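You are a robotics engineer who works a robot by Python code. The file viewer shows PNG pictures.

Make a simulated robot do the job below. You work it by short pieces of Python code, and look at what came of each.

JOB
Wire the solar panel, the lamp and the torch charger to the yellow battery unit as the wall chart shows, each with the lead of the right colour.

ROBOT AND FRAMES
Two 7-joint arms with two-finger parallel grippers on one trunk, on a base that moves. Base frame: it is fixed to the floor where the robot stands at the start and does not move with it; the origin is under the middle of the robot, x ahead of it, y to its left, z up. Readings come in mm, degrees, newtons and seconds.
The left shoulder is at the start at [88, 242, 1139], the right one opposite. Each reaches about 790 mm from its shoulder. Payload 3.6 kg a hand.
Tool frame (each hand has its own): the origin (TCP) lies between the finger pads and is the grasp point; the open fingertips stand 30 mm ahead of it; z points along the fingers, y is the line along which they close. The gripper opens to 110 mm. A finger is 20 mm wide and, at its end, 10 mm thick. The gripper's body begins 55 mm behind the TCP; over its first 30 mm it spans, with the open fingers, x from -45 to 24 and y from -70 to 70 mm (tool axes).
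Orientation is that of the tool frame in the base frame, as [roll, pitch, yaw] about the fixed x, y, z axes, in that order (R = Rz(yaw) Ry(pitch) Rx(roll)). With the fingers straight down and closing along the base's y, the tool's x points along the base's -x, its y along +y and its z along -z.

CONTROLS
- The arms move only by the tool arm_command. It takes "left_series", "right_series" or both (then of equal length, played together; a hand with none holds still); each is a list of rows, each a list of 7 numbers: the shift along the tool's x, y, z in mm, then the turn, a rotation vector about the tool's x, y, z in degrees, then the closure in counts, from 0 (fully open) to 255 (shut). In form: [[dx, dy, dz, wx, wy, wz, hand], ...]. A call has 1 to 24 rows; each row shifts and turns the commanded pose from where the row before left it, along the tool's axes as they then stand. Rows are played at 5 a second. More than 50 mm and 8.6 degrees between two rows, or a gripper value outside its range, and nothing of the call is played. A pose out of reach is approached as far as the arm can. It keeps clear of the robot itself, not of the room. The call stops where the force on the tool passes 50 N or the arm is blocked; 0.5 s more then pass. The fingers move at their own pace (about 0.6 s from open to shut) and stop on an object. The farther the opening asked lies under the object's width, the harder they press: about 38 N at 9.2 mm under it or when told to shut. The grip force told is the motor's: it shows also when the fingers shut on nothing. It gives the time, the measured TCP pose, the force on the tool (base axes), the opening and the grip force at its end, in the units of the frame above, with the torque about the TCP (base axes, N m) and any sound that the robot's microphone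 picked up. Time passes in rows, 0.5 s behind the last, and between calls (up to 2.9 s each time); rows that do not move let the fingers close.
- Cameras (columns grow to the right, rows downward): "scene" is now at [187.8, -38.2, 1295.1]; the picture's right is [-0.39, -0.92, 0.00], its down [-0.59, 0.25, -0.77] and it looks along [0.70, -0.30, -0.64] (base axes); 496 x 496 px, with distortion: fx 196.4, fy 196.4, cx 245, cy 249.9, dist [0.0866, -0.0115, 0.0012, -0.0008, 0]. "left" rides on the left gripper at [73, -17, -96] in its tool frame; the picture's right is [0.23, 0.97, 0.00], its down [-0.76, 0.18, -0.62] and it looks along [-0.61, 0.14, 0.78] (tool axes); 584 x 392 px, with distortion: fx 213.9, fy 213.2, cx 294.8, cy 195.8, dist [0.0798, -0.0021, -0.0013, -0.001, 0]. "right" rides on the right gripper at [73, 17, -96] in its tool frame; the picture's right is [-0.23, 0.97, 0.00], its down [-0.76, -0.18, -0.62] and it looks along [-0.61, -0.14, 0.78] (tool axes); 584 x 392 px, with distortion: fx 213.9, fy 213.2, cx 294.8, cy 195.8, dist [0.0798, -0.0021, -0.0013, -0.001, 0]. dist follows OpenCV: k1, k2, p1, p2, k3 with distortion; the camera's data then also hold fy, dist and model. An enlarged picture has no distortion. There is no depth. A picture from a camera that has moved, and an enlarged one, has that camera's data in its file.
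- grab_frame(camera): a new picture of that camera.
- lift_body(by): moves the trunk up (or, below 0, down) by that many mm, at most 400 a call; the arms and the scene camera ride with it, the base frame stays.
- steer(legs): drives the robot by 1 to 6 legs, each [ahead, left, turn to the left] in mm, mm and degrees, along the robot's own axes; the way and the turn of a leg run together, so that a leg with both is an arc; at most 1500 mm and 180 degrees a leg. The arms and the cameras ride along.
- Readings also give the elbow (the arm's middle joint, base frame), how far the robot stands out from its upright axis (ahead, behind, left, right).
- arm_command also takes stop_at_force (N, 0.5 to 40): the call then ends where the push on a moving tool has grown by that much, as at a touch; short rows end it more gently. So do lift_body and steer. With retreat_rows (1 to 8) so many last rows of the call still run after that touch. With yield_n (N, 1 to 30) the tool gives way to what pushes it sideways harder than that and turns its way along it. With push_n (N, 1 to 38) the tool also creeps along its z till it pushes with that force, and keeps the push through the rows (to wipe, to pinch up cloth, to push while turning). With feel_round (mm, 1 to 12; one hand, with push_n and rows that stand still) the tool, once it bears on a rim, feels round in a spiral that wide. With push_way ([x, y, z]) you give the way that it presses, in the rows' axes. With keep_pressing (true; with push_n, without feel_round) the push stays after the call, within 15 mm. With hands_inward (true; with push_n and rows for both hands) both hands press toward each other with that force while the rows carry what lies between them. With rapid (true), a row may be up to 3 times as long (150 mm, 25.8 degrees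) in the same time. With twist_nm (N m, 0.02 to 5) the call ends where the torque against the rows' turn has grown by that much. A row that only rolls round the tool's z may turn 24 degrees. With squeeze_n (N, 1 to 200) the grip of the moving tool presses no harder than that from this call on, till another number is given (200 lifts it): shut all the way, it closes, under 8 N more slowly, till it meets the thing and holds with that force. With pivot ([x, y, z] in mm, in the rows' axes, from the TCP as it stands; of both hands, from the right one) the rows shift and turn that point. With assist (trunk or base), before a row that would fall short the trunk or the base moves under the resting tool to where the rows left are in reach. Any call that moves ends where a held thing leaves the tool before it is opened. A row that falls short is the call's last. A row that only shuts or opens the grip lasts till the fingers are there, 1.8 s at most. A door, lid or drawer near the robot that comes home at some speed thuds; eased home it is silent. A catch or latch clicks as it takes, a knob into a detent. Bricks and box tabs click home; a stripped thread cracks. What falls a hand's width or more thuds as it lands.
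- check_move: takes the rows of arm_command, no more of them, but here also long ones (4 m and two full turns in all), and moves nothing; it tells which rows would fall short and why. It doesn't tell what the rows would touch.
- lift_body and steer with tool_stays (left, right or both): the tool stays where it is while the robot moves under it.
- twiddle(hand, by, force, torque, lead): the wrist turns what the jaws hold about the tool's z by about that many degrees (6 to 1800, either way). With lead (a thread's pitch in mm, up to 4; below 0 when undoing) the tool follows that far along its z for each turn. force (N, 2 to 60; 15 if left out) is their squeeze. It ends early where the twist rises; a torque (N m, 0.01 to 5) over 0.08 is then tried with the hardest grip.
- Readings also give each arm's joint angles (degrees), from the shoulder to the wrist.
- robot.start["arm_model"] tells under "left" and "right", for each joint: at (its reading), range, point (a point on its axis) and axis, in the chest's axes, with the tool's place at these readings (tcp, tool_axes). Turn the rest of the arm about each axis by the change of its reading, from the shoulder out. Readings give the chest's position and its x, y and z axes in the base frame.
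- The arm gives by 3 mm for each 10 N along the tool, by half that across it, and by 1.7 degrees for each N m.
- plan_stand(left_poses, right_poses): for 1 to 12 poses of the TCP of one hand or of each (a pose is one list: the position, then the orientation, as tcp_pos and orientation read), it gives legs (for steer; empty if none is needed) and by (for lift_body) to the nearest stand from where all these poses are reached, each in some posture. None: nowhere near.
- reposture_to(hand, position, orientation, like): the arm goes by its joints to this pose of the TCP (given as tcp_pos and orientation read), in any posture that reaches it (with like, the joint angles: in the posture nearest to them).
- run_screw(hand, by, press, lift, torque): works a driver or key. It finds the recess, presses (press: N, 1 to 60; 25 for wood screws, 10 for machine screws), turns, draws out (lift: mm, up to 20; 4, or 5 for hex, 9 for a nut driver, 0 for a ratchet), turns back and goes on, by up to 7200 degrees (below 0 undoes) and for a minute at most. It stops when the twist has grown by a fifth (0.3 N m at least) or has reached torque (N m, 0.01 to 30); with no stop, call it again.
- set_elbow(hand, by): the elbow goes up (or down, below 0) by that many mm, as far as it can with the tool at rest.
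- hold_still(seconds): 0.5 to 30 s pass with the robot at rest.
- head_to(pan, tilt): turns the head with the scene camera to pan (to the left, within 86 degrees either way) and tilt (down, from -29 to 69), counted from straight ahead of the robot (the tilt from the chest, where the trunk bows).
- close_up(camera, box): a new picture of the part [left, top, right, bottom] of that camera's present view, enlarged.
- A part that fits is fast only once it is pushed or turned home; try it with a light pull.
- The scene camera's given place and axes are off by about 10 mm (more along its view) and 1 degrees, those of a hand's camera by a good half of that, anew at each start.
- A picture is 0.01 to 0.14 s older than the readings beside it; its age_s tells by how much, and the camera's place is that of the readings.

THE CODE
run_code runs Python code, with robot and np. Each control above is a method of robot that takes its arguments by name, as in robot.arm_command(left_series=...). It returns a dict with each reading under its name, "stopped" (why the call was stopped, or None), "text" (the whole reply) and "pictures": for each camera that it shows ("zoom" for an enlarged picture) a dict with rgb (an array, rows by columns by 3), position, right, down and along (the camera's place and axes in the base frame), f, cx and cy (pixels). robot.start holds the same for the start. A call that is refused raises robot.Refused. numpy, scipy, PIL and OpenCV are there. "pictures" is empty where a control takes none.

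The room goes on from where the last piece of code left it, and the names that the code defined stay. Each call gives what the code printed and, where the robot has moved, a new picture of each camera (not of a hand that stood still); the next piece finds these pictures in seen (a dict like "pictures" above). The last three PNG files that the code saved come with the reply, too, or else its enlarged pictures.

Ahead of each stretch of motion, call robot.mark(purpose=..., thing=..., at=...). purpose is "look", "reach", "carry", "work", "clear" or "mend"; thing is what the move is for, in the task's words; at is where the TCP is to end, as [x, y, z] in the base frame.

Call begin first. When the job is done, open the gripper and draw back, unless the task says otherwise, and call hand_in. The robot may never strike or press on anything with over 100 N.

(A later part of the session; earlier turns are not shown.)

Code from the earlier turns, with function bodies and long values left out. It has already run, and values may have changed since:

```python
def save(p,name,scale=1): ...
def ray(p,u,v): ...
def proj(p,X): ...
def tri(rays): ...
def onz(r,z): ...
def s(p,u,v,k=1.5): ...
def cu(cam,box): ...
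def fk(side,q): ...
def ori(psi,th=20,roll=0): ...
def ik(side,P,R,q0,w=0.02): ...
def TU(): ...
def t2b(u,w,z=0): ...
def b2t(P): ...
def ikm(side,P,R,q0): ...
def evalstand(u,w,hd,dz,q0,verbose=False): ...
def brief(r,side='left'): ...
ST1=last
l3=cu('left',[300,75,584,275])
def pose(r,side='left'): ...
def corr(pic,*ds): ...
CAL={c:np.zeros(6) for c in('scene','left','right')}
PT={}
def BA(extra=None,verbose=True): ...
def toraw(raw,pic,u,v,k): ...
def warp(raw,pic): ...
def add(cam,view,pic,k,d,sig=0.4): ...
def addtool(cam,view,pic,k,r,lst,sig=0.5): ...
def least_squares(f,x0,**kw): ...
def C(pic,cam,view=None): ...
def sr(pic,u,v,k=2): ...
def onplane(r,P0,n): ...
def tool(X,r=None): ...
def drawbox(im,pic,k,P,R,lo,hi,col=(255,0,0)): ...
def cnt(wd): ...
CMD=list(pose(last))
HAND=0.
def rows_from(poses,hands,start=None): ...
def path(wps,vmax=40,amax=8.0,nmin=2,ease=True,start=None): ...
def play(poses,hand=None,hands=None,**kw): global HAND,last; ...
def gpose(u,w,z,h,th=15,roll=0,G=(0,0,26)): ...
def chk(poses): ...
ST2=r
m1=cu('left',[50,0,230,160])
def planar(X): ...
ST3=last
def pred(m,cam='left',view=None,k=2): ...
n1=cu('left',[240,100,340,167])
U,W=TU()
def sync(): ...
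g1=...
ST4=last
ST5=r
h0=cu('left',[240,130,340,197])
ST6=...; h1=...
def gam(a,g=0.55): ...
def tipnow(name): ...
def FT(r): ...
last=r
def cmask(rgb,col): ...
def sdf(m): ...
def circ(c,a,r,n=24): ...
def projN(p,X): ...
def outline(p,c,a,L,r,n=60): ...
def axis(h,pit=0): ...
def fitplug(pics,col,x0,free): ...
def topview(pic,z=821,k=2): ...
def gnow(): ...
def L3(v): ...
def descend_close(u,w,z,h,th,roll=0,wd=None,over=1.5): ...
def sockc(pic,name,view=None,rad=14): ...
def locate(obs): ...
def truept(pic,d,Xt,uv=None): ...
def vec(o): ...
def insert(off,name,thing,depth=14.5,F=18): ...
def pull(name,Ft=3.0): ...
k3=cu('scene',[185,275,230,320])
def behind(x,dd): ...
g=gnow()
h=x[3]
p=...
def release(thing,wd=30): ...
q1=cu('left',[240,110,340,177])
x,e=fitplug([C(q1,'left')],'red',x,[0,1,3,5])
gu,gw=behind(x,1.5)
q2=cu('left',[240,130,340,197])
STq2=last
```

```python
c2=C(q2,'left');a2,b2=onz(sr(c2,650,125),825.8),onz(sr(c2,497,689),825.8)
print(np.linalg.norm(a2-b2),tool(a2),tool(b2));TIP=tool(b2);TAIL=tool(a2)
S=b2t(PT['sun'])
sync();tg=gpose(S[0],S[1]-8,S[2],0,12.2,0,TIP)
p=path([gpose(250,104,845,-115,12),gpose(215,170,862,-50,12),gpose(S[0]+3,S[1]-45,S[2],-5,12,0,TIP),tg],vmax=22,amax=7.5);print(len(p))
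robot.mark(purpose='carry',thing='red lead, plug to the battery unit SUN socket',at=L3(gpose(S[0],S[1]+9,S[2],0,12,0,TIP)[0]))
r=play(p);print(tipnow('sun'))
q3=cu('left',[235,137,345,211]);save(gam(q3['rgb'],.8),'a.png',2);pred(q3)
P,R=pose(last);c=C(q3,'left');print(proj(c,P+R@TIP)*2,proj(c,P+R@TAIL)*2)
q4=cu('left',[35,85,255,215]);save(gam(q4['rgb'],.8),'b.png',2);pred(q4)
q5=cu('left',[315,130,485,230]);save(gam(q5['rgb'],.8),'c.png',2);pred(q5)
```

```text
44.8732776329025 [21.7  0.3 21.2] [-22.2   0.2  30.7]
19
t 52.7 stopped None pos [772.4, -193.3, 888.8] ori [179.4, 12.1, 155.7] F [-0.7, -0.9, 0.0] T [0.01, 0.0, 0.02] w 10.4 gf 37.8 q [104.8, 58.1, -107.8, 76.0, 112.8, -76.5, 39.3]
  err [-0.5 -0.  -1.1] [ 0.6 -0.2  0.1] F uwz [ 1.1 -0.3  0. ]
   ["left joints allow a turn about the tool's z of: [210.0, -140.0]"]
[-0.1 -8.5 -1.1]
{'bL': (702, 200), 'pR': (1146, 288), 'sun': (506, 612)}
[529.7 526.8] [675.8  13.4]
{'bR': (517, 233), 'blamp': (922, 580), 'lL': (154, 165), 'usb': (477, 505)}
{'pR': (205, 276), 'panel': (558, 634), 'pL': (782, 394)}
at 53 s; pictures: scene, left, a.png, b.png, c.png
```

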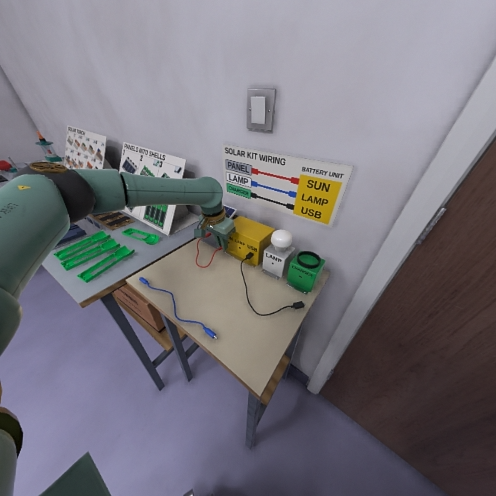

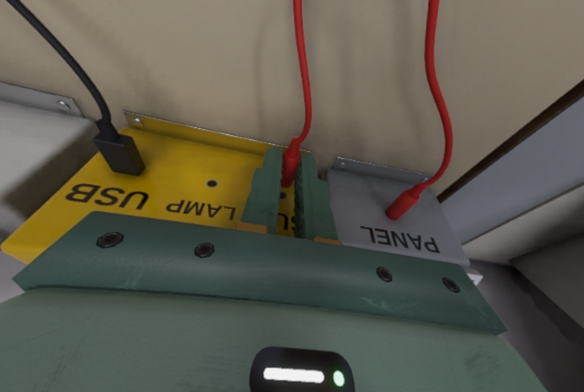

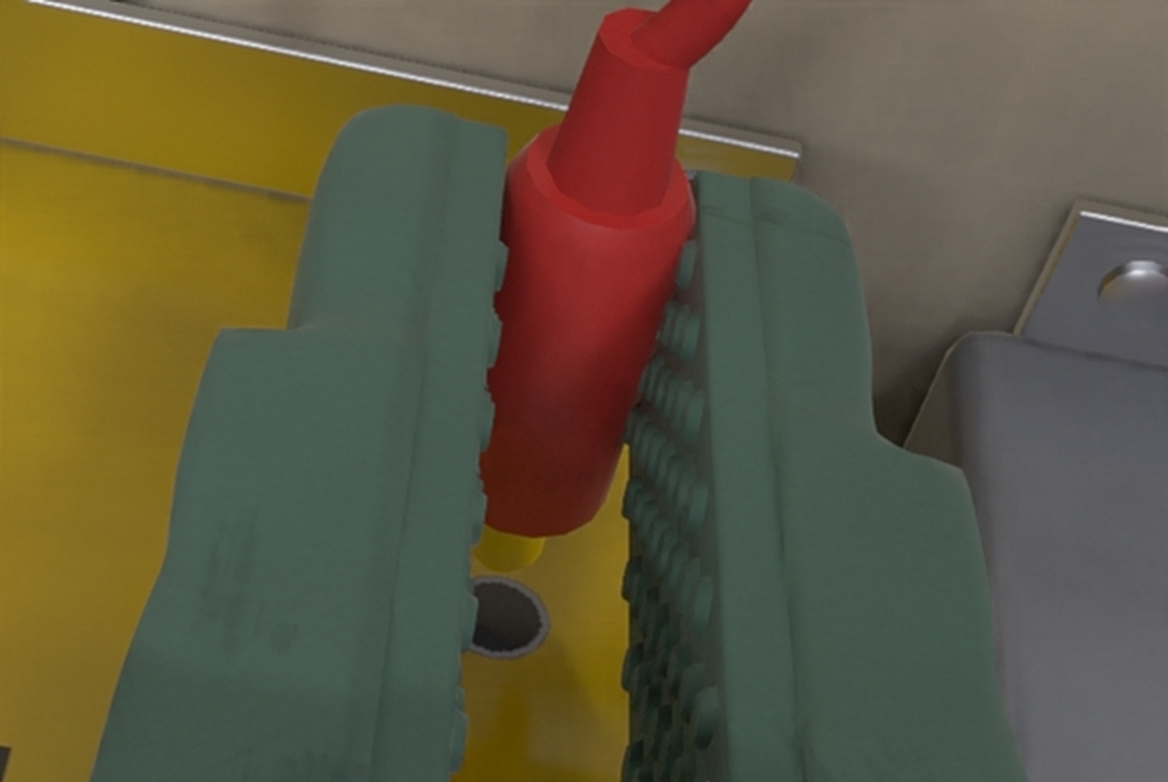

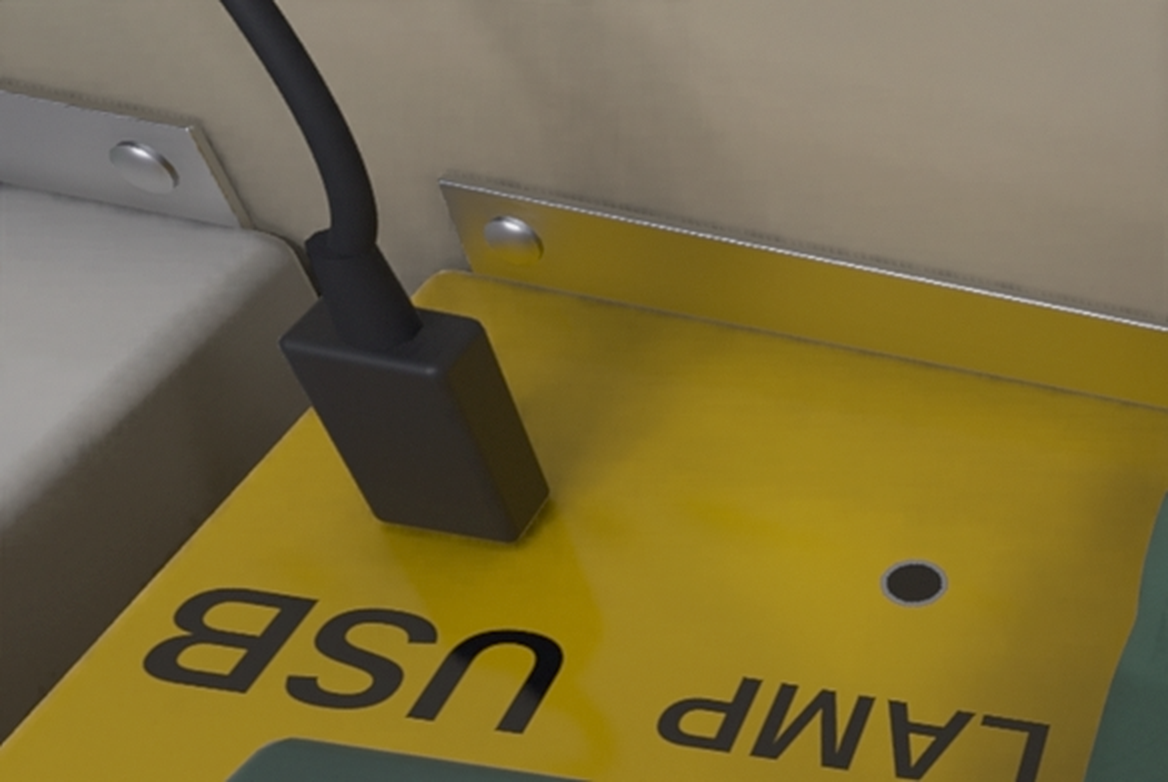

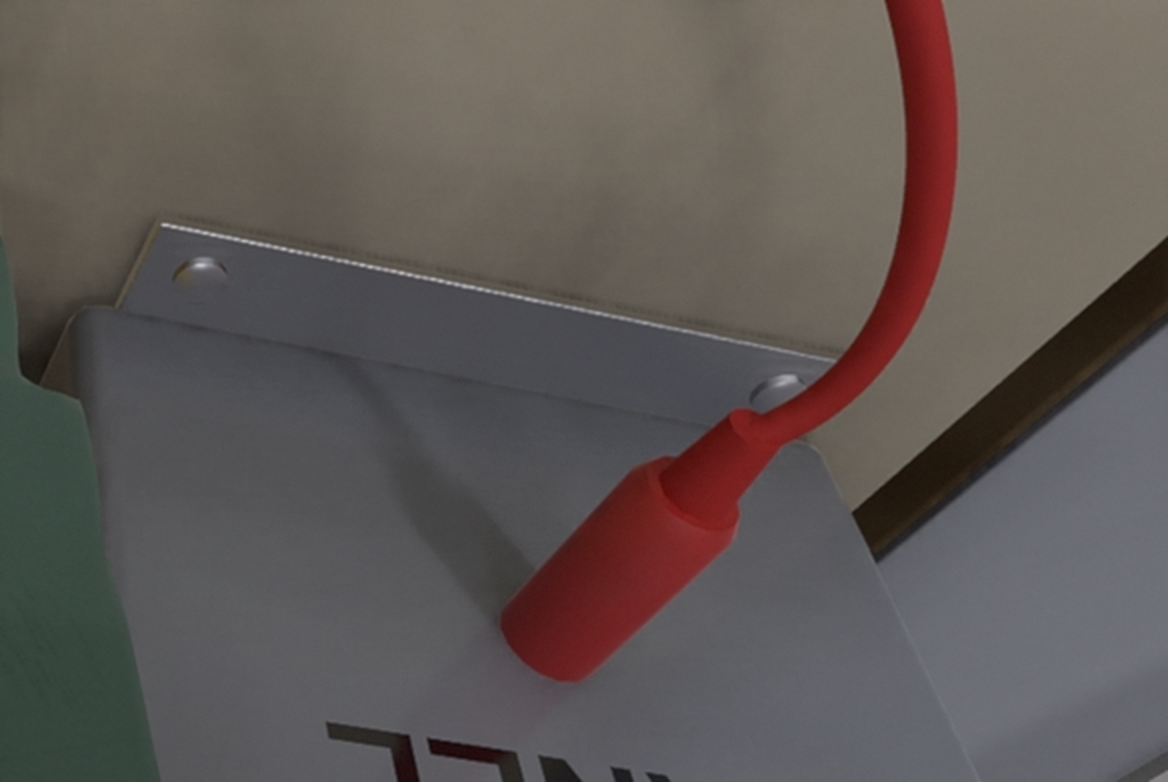

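```python
def Mc(c): return np.array([c['right'],c['down'],c['along']])
def tocam(pic,X): c=C(pic,'left');return Mc(c)@(X-c['position'])
def fromcam(pic,d,Xc,uv=None):
    c=corr(pic,CAL['left'],d);X=Mc(c).T@Xc+c['position']
    if uv is not None:
        o,dd=sr(c,*uv);X=o+dd*((X-o)@dd)
    return X
for pic,st in((l3,ST1),(m1,ST2),(n1,ST3),(g1,ST4),(h0,ST5),(h1,ST6),(q2,STq2),(q3,last)): print(tool(pic['position'],st),tocam(pic,pose(st)[0]+pose(st)[1]@[0,0,26]))
TIPC=tocam(q2,b2);TAILC=tocam(q2,a2);print(TIPC,TAILC)
d=locate([(q4,'blamp',(914,583)),(q4,'lL',(144,167)),(q5,'pR',(201,278)),(q3,'sun',(501,617))])
off=b2t(fromcam(q3,d,TIPC,(510,546)))-S;print(off,b2t(fromcam(q3,d,TIPC))-S,b2t(fromcam(q3,d,TAILC))-S)
```

```text
[ 72.1 -17.3 -94.6] [ -3.4 -18.7 143.8]
[ 72.  -16.4 -96.7] [ -4.3 -20.  145.3]
[ 72.9 -17.9 -95.6] [ -3.2 -18.8 145.1]
[ 73.3 -17.6 -95.1] [ -3.4 -18.5 144.9]
[ 73.6 -17.2 -96.7] [ -4.  -18.8 146.3]
[ 73.  -18.2 -96.3] [ -2.7 -19.3 145.8]
[ 72.5 -16.  -95.6] [ -4.5 -19.2 144.6]
[ 71.2 -17.6 -96.6] [ -2.7 -20.8 144.9]
[ -9.1  -5.1 161.8] [  0.6 -32.7 127.8]
view [ 0.46 -0.22  0.73  0.04  0.03  0.06] res 1.4699957162707122
[ 0.4 -7.3 -0.6] [ 0.7 -7.1 -0.4] [  0.8 -52.   -0.3]
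at 53 s; pictures: none, as the robot has not moved
```

```python
BIAS=off-tipnow('sun')
sync();r=play(path([(CMD[0]+vec(np.array([-.5,-2.3,0])-off),CMD[1])],vmax=3,ease=False),stop_at_force=4);print(tipnow('sun')+BIAS)
q6=cu('left',[235,137,345,211]);save(gam(q6['rgb'],.8),'a.png',2)
q7=cu('left',[150,140,260,215])
d=locate([(q7,'blamp',sockc(q7,'blamp'))]);print(b2t(fromcam(q6,d,TIPC,(510,546)))-S)
```

```text
t 53.4 stopped None pos [779.8, -195.6, 889.0] ori [179.4, 12.1, 155.7] F [-0.5, 0.3, -0.2] T [0.02, -0.01, 0.03] w 10.4 gf 38.0 q [104.4, 57.1, -107.4, 74.0, 113.5, -76.7, 38.2]
  err [ 2.4 -1.1 -0.4] [-0. -0. -0.] F uwz [-0.1 -0.6 -0.2]
   ["left joints allow a turn about the tool's z of: [210.0, -140.0]"]
[-0.5  0.4 -0.4]
view [ 0.76 -0.09  0.29  0.    0.04  0.  ] res 0.07996196532254163
[-1.4 -2.2 -0.2]
at 53 s; pictures: scene, left, a.png
```

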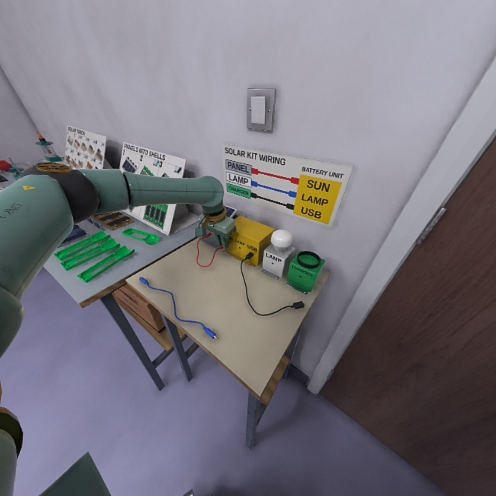

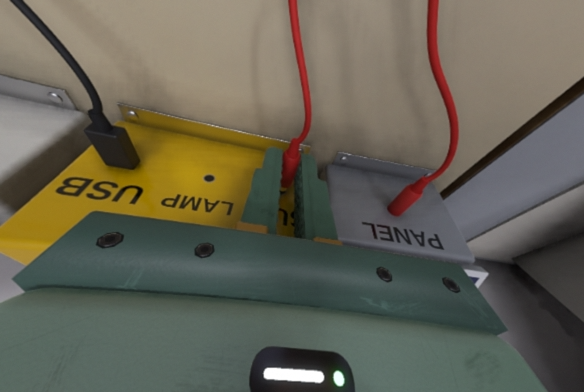

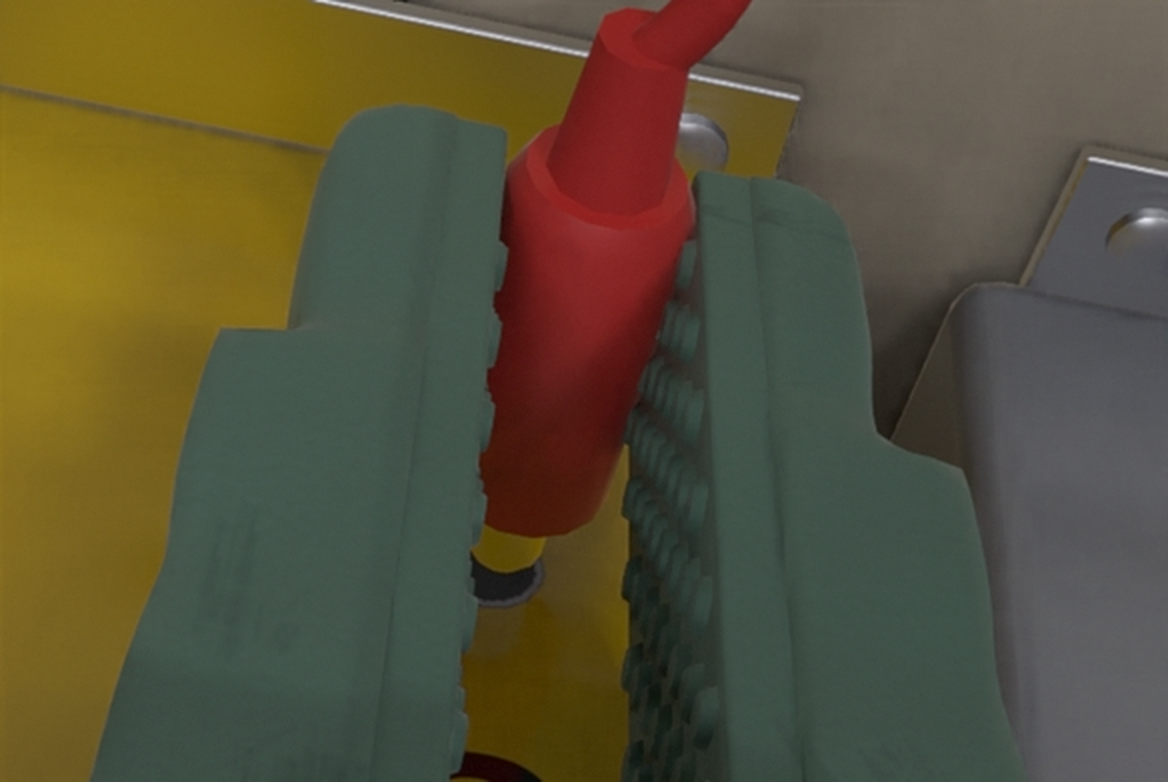

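```python
d=locate([(q7,'blamp',sockc(q7,'blamp')),(q6,'sun',(495,566))]);off=b2t(fromcam(q6,d,TIPC,(510,546)))-S;print(off)
BIAS=off-tipnow('sun')
r=insert([-0.7,-2.2,-0.1],'sun','red lead, plug into the battery unit SUN socket',depth=14)
if 'snap' in r['text']: r=pull('sun',3.3)
q6=cu('left',[235,137,345,211]);save(gam(q6['rgb'],.8),'a.png',2)
k2=cu('scene',[130,220,320,380]);save(topview(C(k2,'scene','s1'),825),'b.png')
```

```text
view [ 0.07 -0.21  1.89  0.    0.03  0.02] res 0.6237096883239108
[-0.9 -0.9 -1.3]
t 55.3 stopped None pos [787.7, -199.4, 890.0] ori [-180.0, 11.1, 155.7] F [-16.3, 5.4, 2.2] T [0.1, 0.34, -0.01] w 10.4 gf 38.5 q [103.5, 54.2, -106.5, 68.8, 116.1, -78.2, 36.0]
  err [-6.6  3.5  0.9] [-0.1  1.2 -0.1] F uwz [  1.8 -17.1   2.2]
   ["left joints allow a turn about the tool's z of: [210.0, -150.0]", 'heard: snap']
F uwz [  1.78 -17.08   2.2 ] T uwz [-0.35 -0.05 -0.01]
tip [-0.4  7.4 -0.8]
t 56.4 stopped None pos [787.3, -198.6, 889.9] ori [179.8, 12.3, 155.8] F [4.7, -0.3, 0.3] T [-0.03, -0.14, 0.05] w 10.4 gf 37.9 q [103.8, 55.7, -106.5, 71.5, 114.2, -76.8, 37.1]
  err [ 7.3 -2.7 -0.1] [-0.3 -1.2  0.1] F uwz [-1.7  4.4  0.3]
   ["left joints allow a turn about the tool's z of: [210.0, -140.0]"]
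F uwz [-1.66  4.41  0.3 ] T uwz [0.14 0.03 0.05]
pulled 8.420939410698677 moved [-0.7 -0.2  0.5]
at 56 s; pictures: scene, left, a.png, b.png
```

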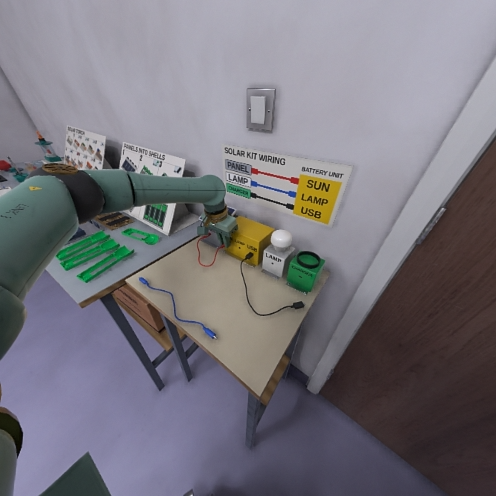

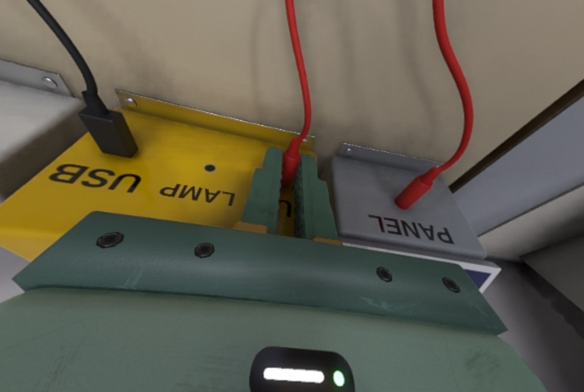

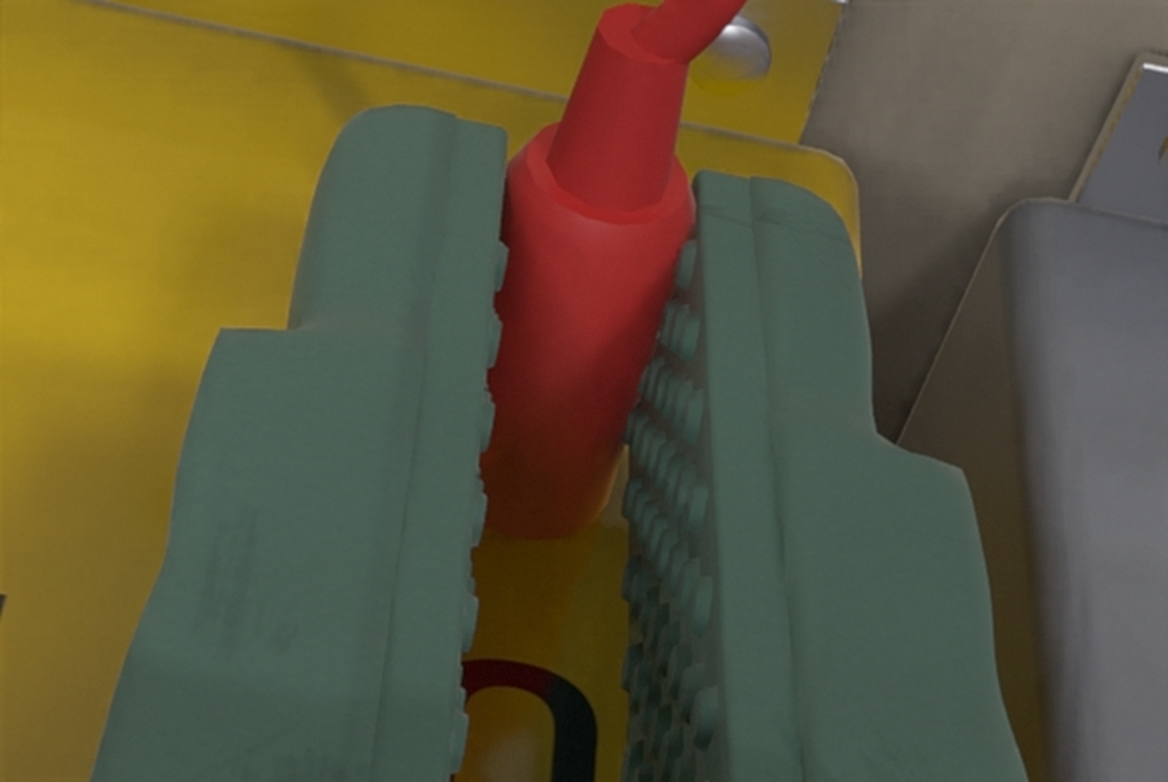

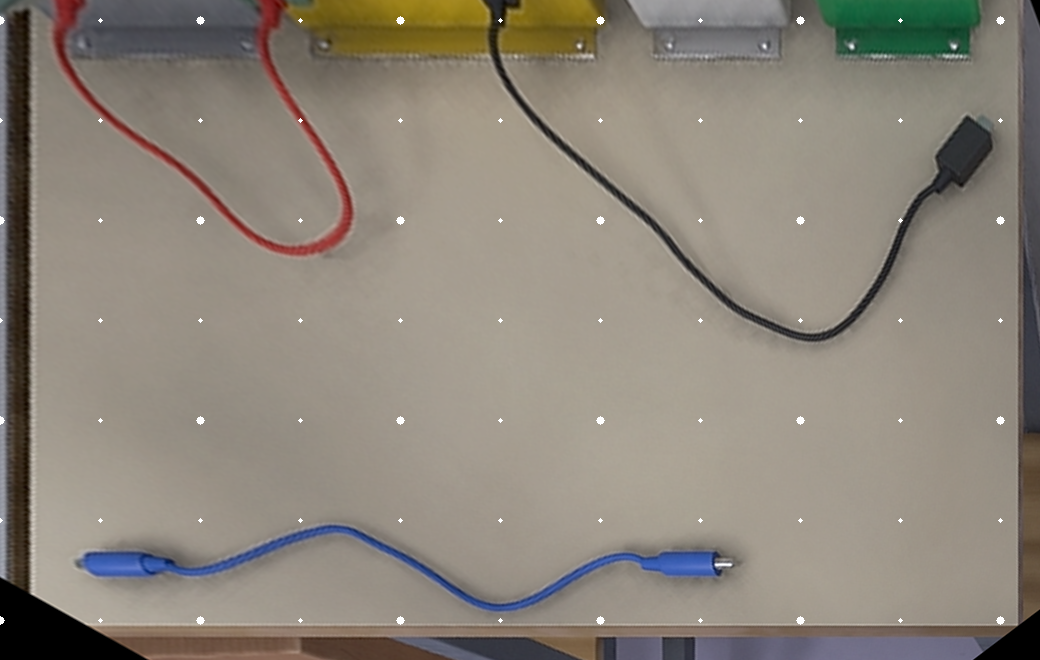

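```python
sync();g=gnow();x=np.array([61.3,27.6,825.8,90,28,5.8,0]);gu,gw=behind(x,1.5);h=90
def plan(): return path([(CMD[0]+[0,0,20]-W*5,CMD[1]),gpose(g[0]-15,g[1]-60,900,18,12),gpose(gu+6,gw+16,868,h-8,12),gpose(gu,gw,845,h,12)],vmax=32)
p=plan();t=robot.check_move(left_series=rows_from(p+[gpose(gu,gw,826,h,12)],[HAND]*(len(p)+1)))['text'];print(t)
if t.startswith('every'):
    release('red lead, plug in the SUN socket')
    robot.mark(purpose='reach',thing='blue lead, first plug',at=L3(gpose(gu,gw,826.3,h,12)[0]))
    r=play(plan());print(gnow())
    q1=cu('left',[240,110,340,177]);save(gam(q1['rgb'],.8),'a.png',2)
    x,e=fitplug([C(q1,'left')],'blue',x,[0,1,3,5]);print(x,e)
```

```text
every row is in reach
t 57.9 stopped None pos [786.9, -198.7, 889.8] ori [179.8, 12.3, 155.9] F [-0.1, -0.2, 0.2] T [0.0, 0.04, 0.04] w 29.5 gf 0.0 q [103.7, 55.6, -106.4, 71.3, 114.2, -76.8, 37.2]
  err [-0.4 -0.1 -0.1] [-0.   0.   0.1] F uwz [ 0.2 -0.   0.2]
   ["left joints allow a turn about the tool's z of: [210.0, -140.0]"]
t 61.3 stopped None pos [600.2, -1.9, 871.9] ori [179.7, 11.9, -114.7] F [0.6, -0.3, 0.2] T [0.01, 0.02, -0.03] w 29.5 gf 0.0 q [114.4, 96.9, -116.6, 111.7, 101.8, -98.0, 136.8]
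  err [-0.9  0.6  1.5] [ 0.   0.3 -0.4] F uwz [0.  0.7 0.2]
   ["left joints allow a turn about the tool's z of: [310.0, -30.0]"]
[ 62.7  26.4 846.5]
[ 64.   28.5 825.8  90.1  28.    5.9   0. ] 0.27331028454925754
at 61 s; pictures: scene, left, a.png
```

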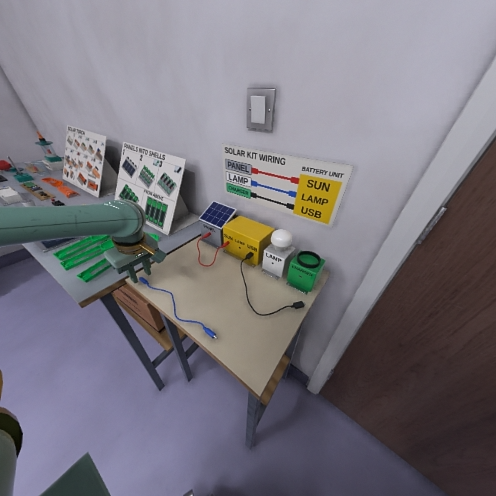

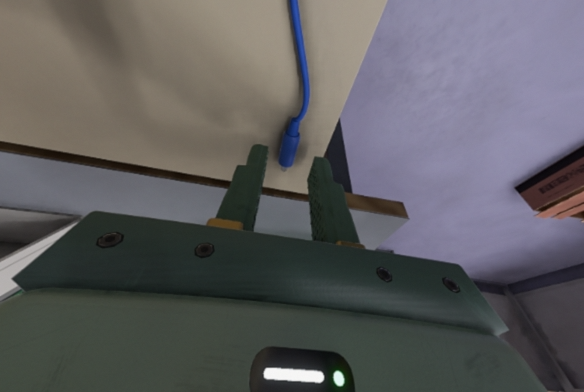

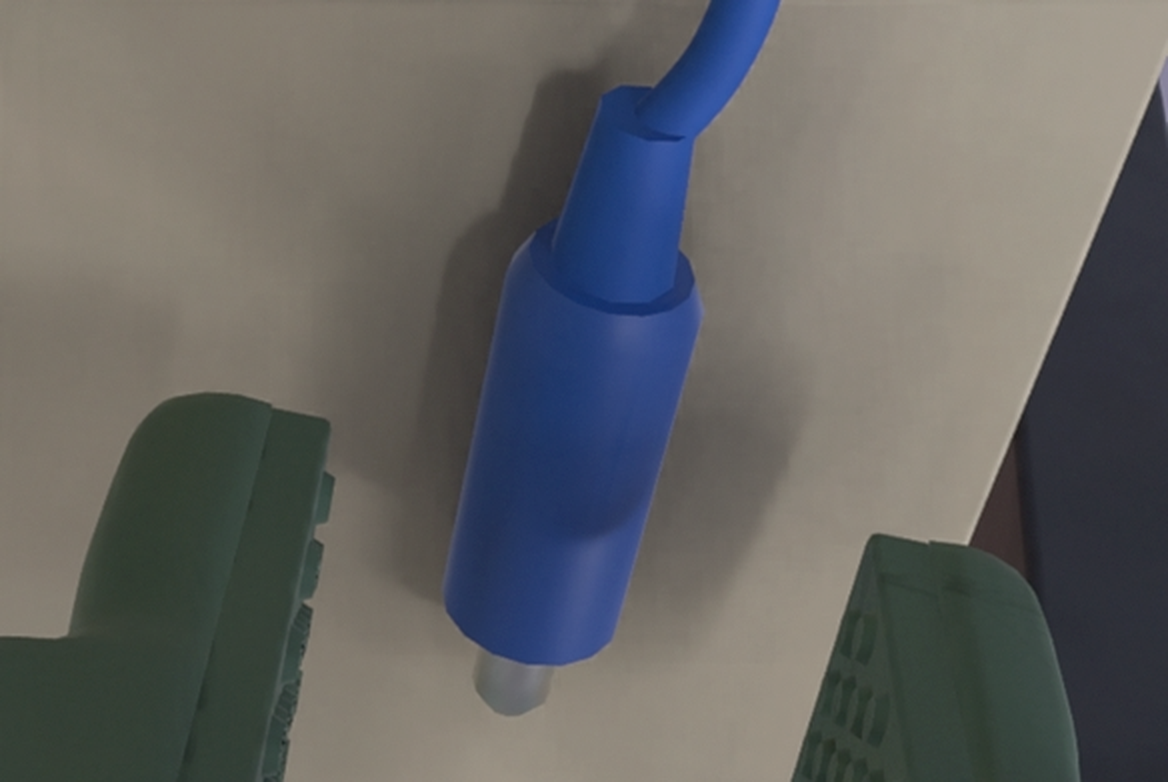

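```python
GC=np.array([-3.5,-19.3,145.2])
def camoff(pic): return gnow()-b2t(fromcam(pic,np.zeros(6),GC))
print(camoff(q1));x[:2]+=camoff(q1)[:2];x[0]=(2*x[0]+61.5)/3
gu,gw=behind(x,1.5)
ok=descend_close(gu,gw,826.3,x[3],12,over=0.9)
q2=cu('left',[240,130,340,197]);save(gam(q2['rgb'],.8),'a.png',2);STq2=last;print(camoff(q2))
```

```text
[-1.4 -0.4  0.5]
t 62.8 stopped None pos [600.8, -4.4, 851.9] ori [179.9, 12.2, -114.1] F [-1.3, 0.1, 3.5] T [-0.02, 0.06, 0.03] w 29.5 gf 0.1 q [112.1, 95.4, -118.7, 110.9, 98.1, -92.6, 137.0]
  err [-0.4 -0.9  1.1] [0.2 0.  0.1] F uwz [ 0.4 -1.2  3.5]
   ["left joints allow a turn about the tool's z of: [310.0, -30.0]"]
G [ 64.6  28.  826.5]
t 63.5 stopped None pos [600.4, -4.2, 851.9] ori [179.9, 12.2, -113.8] F [-0.2, -1.0, 1.6] T [-0.01, 0.06, 0.0] w 10.4 gf 37.9 q [112.0, 95.5, -118.6, 111.0, 98.1, -92.7, 137.3]
  err [-0.4  0.2  0. ] [ 0.  -0.   0.3] F uwz [1.  0.2 1.6]
   ["left joints allow a turn about the tool's z of: [310.0, -30.0]"]
G [ 64.5  27.5 826.5]
[-1.  -0.3  2. ]
at 63 s; pictures: scene, left, a.png
```

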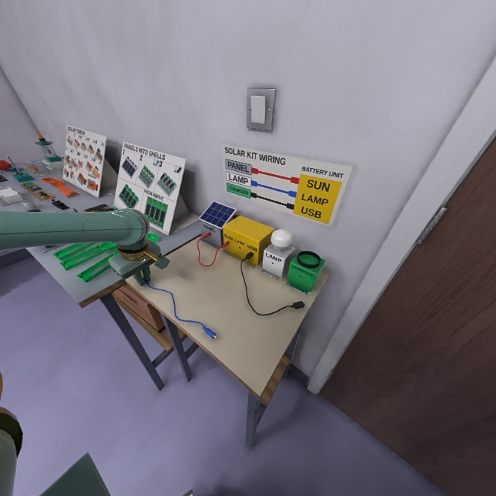

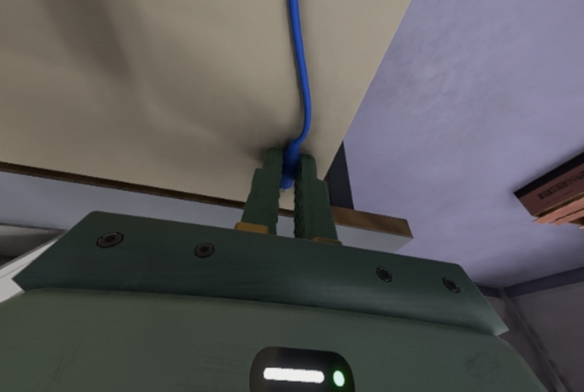

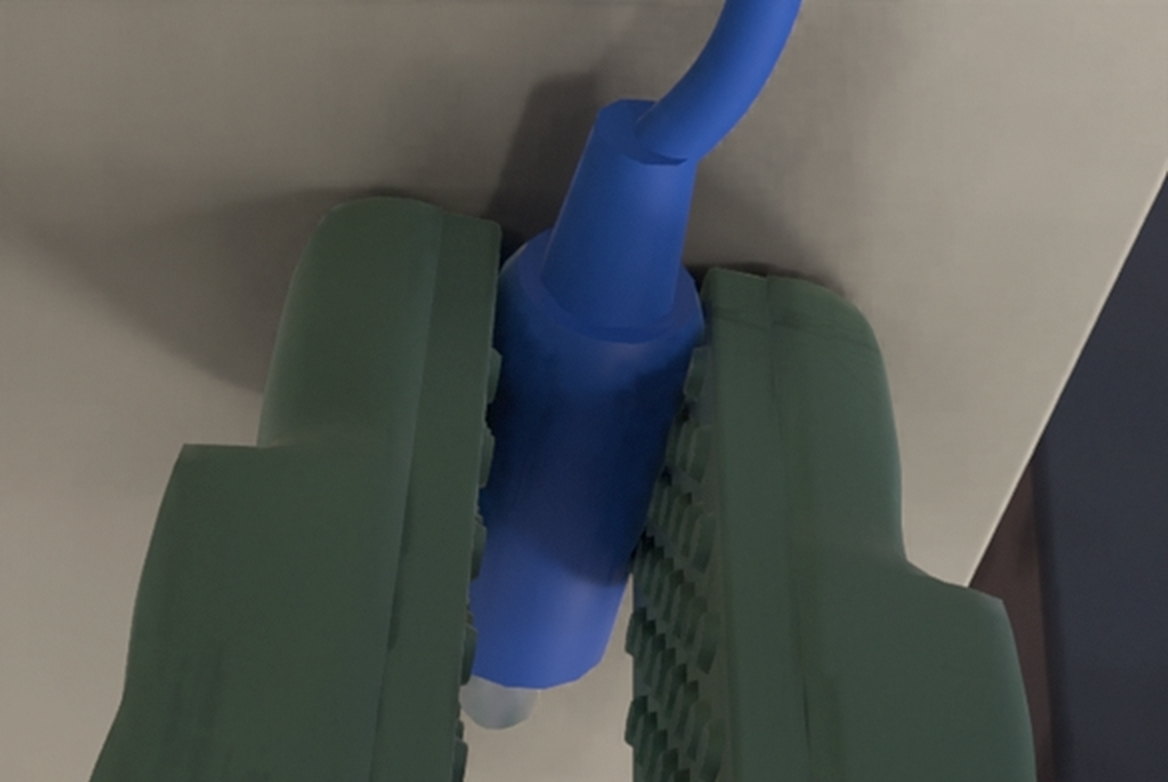

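```python
def settip(pic,tail,tip,dz=0.1):
    global TIP,TIPC,TAILC
    c2=C(pic,'left');Gw=fromcam(pic,np.zeros(6),GC);a2,b2=onz(sr(c2,*tail),Gw[2]+dz),onz(sr(c2,*tip),Gw[2]+dz)
    TIPC=tocam(pic,b2);TAILC=tocam(pic,a2);TIP=pose(last)[1].T@(b2-Gw)+[0,0,26];print('len',np.linalg.norm(a2-b2),TIP,TIPC)
settip(q2,(646,131),(498,703))
S=b2t(PT['blamp'])
sync();tg=gpose(S[0],S[1]-7,S[2]+.5,0,12.1,0,TIP)
p=path([gpose(66,36,846,87,12),gpose(105,128,886,50,12),gpose(180,205,888,18,12),gpose(S[0]-3,S[1]-26,S[2]+8,2,12,0,TIP),tg],vmax=22,amax=7.5);print(len(p))
robot.mark(purpose='carry',thing='blue lead, plug to the battery unit LAMP socket',at=L3(gpose(S[0],S[1]+9,S[2],0,12,0,TIP)[0]))
r=play(p);print(tipnow('blamp'))
q3=cu('left',[235,137,345,211]);save(gam(q3['rgb'],.8),'a.png',2);pred(q3)
print(proj(C(q3,'left'),fromcam(q3,np.zeros(6),TIPC))*2,proj(C(q3,'left'),fromcam(q3,np.zeros(6),TAILC))*2)
q4=cu('left',[55,85,245,195]);save(gam(q4['rgb'],.8),'b.png',2);pred(q4)
q5=cu('left',[325,130,545,240]);save(gam(q5['rgb'],.8),'c.png',2);pred(q5)
```

```text
len 45.95420250410175 [-23.9  -0.4  31.1] [ -9.2  -4.2 163.5]
16
t 66.9 stopped None pos [750.7, -239.5, 889.3] ori [-179.7, 12.4, 155.8] F [0.0, -0.6, -0.7] T [0.01, -0.01, -0.02] w 10.4 gf 38.1 q [106.3, 56.0, -109.4, 82.9, 110.5, -75.7, 48.4]
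  err [-0.4  0.4 -1. ] [-0.4 -0.2  0. ] F uwz [ 0.5  0.2 -0.7]
   ["left joints allow a turn about the tool's z of: [220.0, -130.0]"]
[-0.1 -7.4 -0.4]
{'blamp': (490, 632), 'sun': (1146, 749)}
[506.4 562.5] [640.2  45.6]
{'bR': (938, 379), 'lL': (564, 308), 'lR': (129, 218), 'lamp': (149, 542), 'usb': (946, 686)}
{'bL': (170, 299), 'pR': (397, 345), 'panel': (688, 627), 'sun': (107, 523), 'kt1': (635, 33), 'kt2': (569, 113), 'pL': (827, 435)}
at 67 s; pictures: scene, left, a.png, b.png, c.png
```

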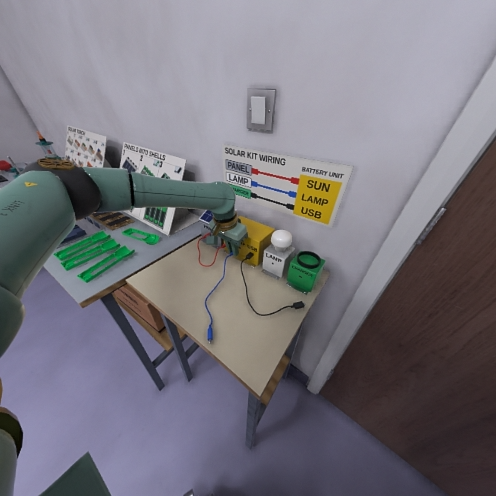

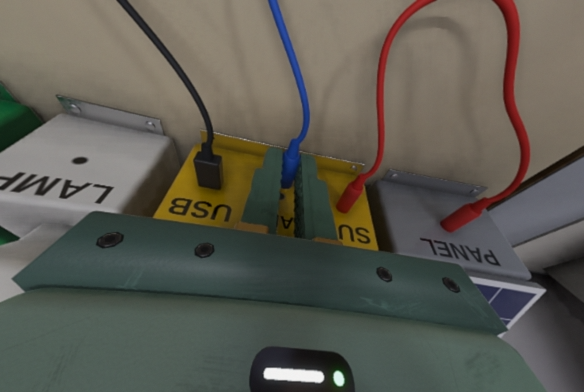

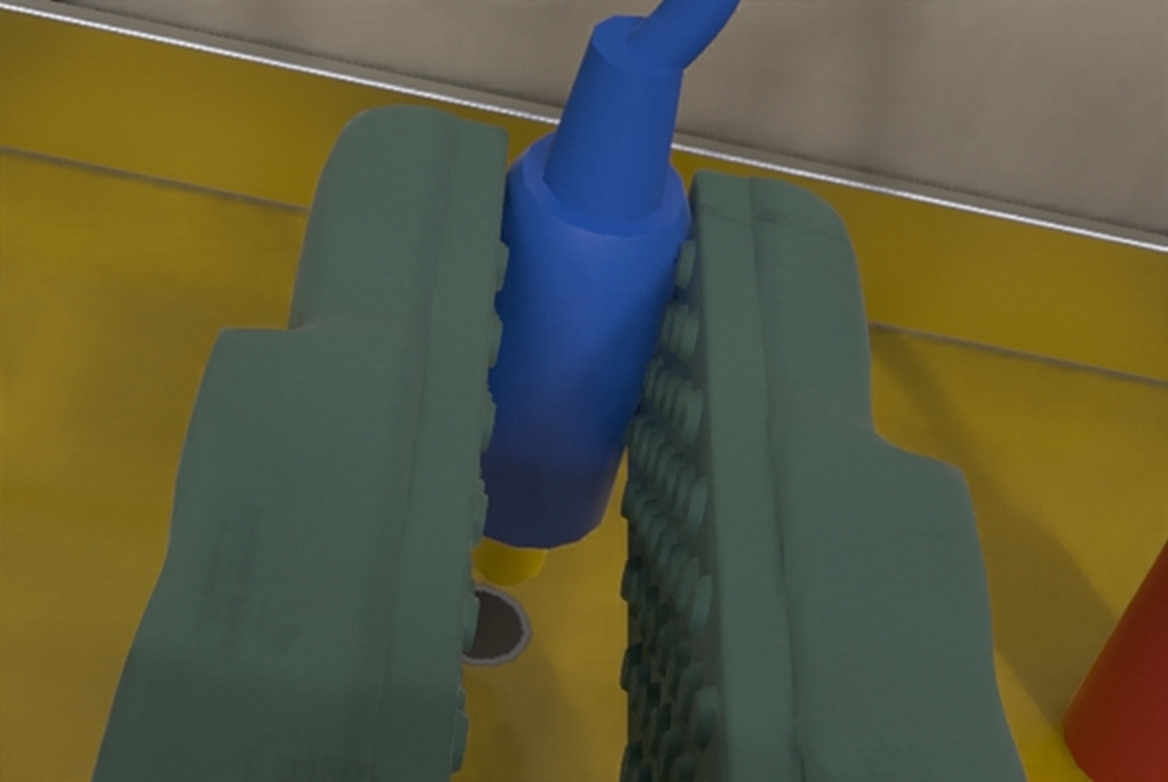

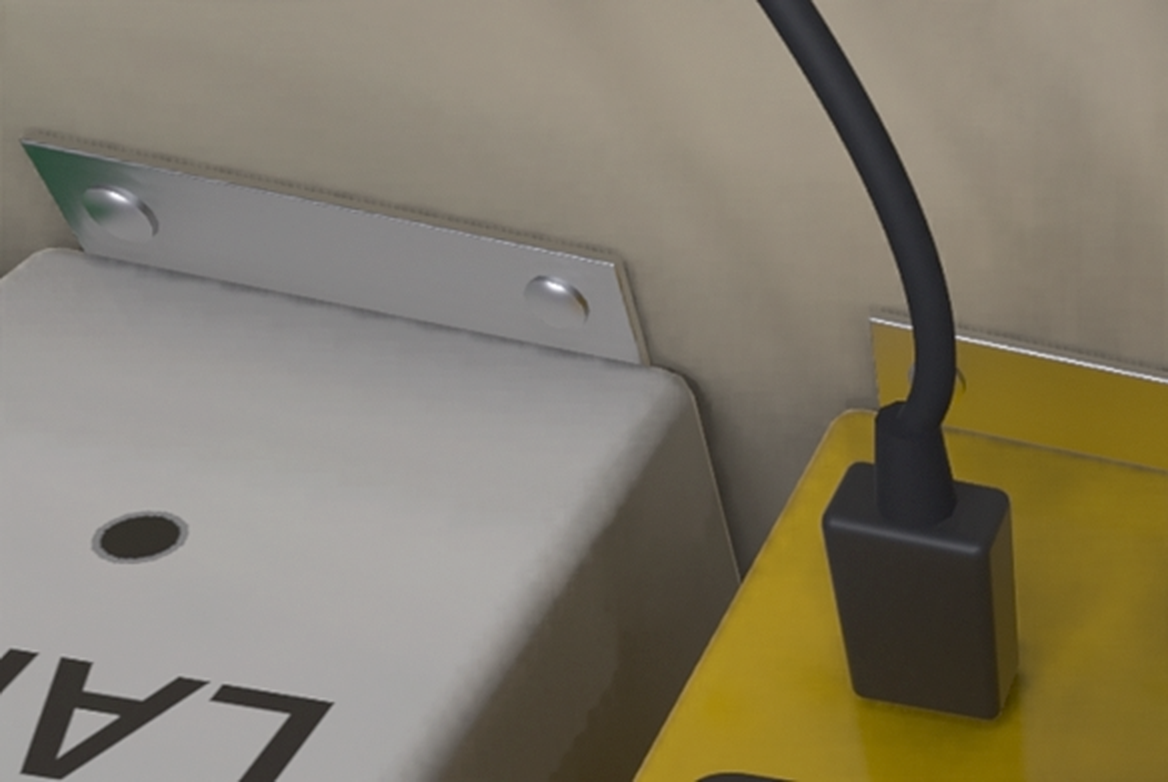

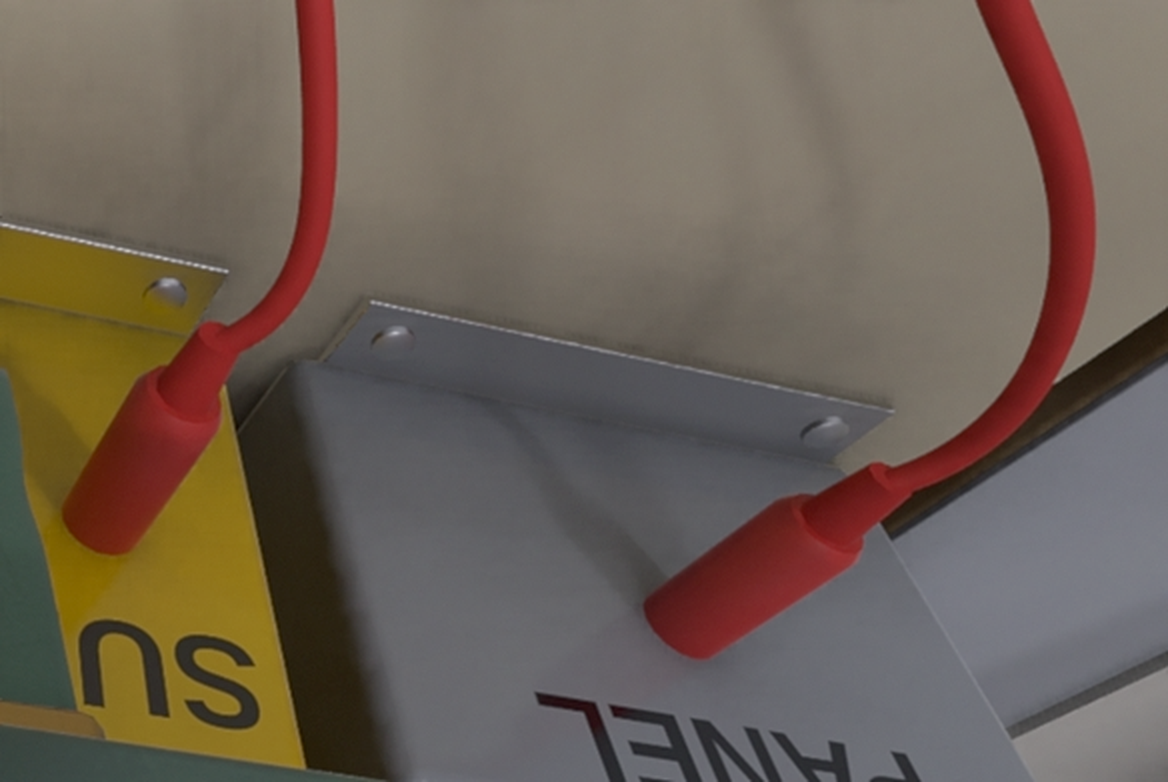

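```python
d=locate([(q4,'lamp',(140,537)),(q4,'lL',(556,301)),(q4,'lR',(120,213)),(q5,'bL',(166,293)),(q5,'pR',(393,340)),(q5,'pL',(825,430)),(q3,'blamp',(485,625.5))])
off=b2t(fromcam(q3,d,TIPC,(510,561)))-S;print(off,b2t(fromcam(q3,d,TAILC))-S)
BIAS=off-tipnow('blamp')
if abs(off[0])<2.5 and abs(off[2])<2.5:
    r=insert(off-[0,0,.3],'blamp','blue lead, plug into the battery unit LAMP socket',depth=14.3)
    if 'snap' in r['text']: r=pull('blamp',3.3)
    q6=cu('left',[235,137,345,211]);save(gam(q6['rgb'],.8),'a.png',2)
    k2=cu('scene',[130,220,320,380]);save(topview(C(k2,'scene','s1'),825),'b.png')
    k3=cu('scene',[188,310,233,355]);save(gam(k3['rgb'],.8),'c.png',2)
```

```text
view [ 0.43  0.43  0.28 -0.07  0.04  0.07] res 1.1964732366538657
[-0.7 -7.9  0.2] [ -0.  -53.7   0.1]
t 70.0 stopped stopped in row 11 (left hand): the force on the tool changed by as much as was asked; the commanded pose now lies on the row's line, as far along as the tool got pos [764.3, -246.2, 889.7] ori [-179.9, 11.5, 155.8] F [-6.7, 4.6, 1.5] T [0.13, 0.15, 0.05] w 10.4 gf 38.1 q [105.0, 52.3, -108.2, 76.4, 113.2, -77.1, 45.7]
  err [-6.3  3.1  0.3] [0.5 0.7 0. ] F uwz [-1.4 -8.   1.5]
   ["left joints allow a turn about the tool's z of: [220.0, -140.0]", 'heard: snap', "stopped in row 11 (left hand): the force on the tool changed by as much as was asked; the commanded pose now lies on the row's line, as far along as the tool got"]
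F uwz [-1.44 -8.    1.5 ] T uwz [-0.19  0.06  0.05]
tip [-0.3  6.9  0.2]
t 70.7 stopped None pos [763.8, -246.0, 889.3] ori [-179.8, 12.5, 155.9] F [6.6, 0.1, -2.0] T [0.02, -0.13, 0.07] w 10.4 gf 38.1 q [105.2, 53.2, -108.2, 78.2, 111.7, -76.1, 46.6]
  err [ 3.8 -1.7 -0.4] [-0.5 -0.9  0.1] F uwz [-2.8  6.  -2. ]
   ["left joints allow a turn about the tool's z of: [220.0, -130.0]"]
F uwz [-2.81  5.98 -2.  ] T uwz [0.11 0.07 0.07]
pulled 4.668953098508491 moved [ 0.  -0.1  0.1]
at 71 s; pictures: scene, left, a.png, b.png, c.png
```

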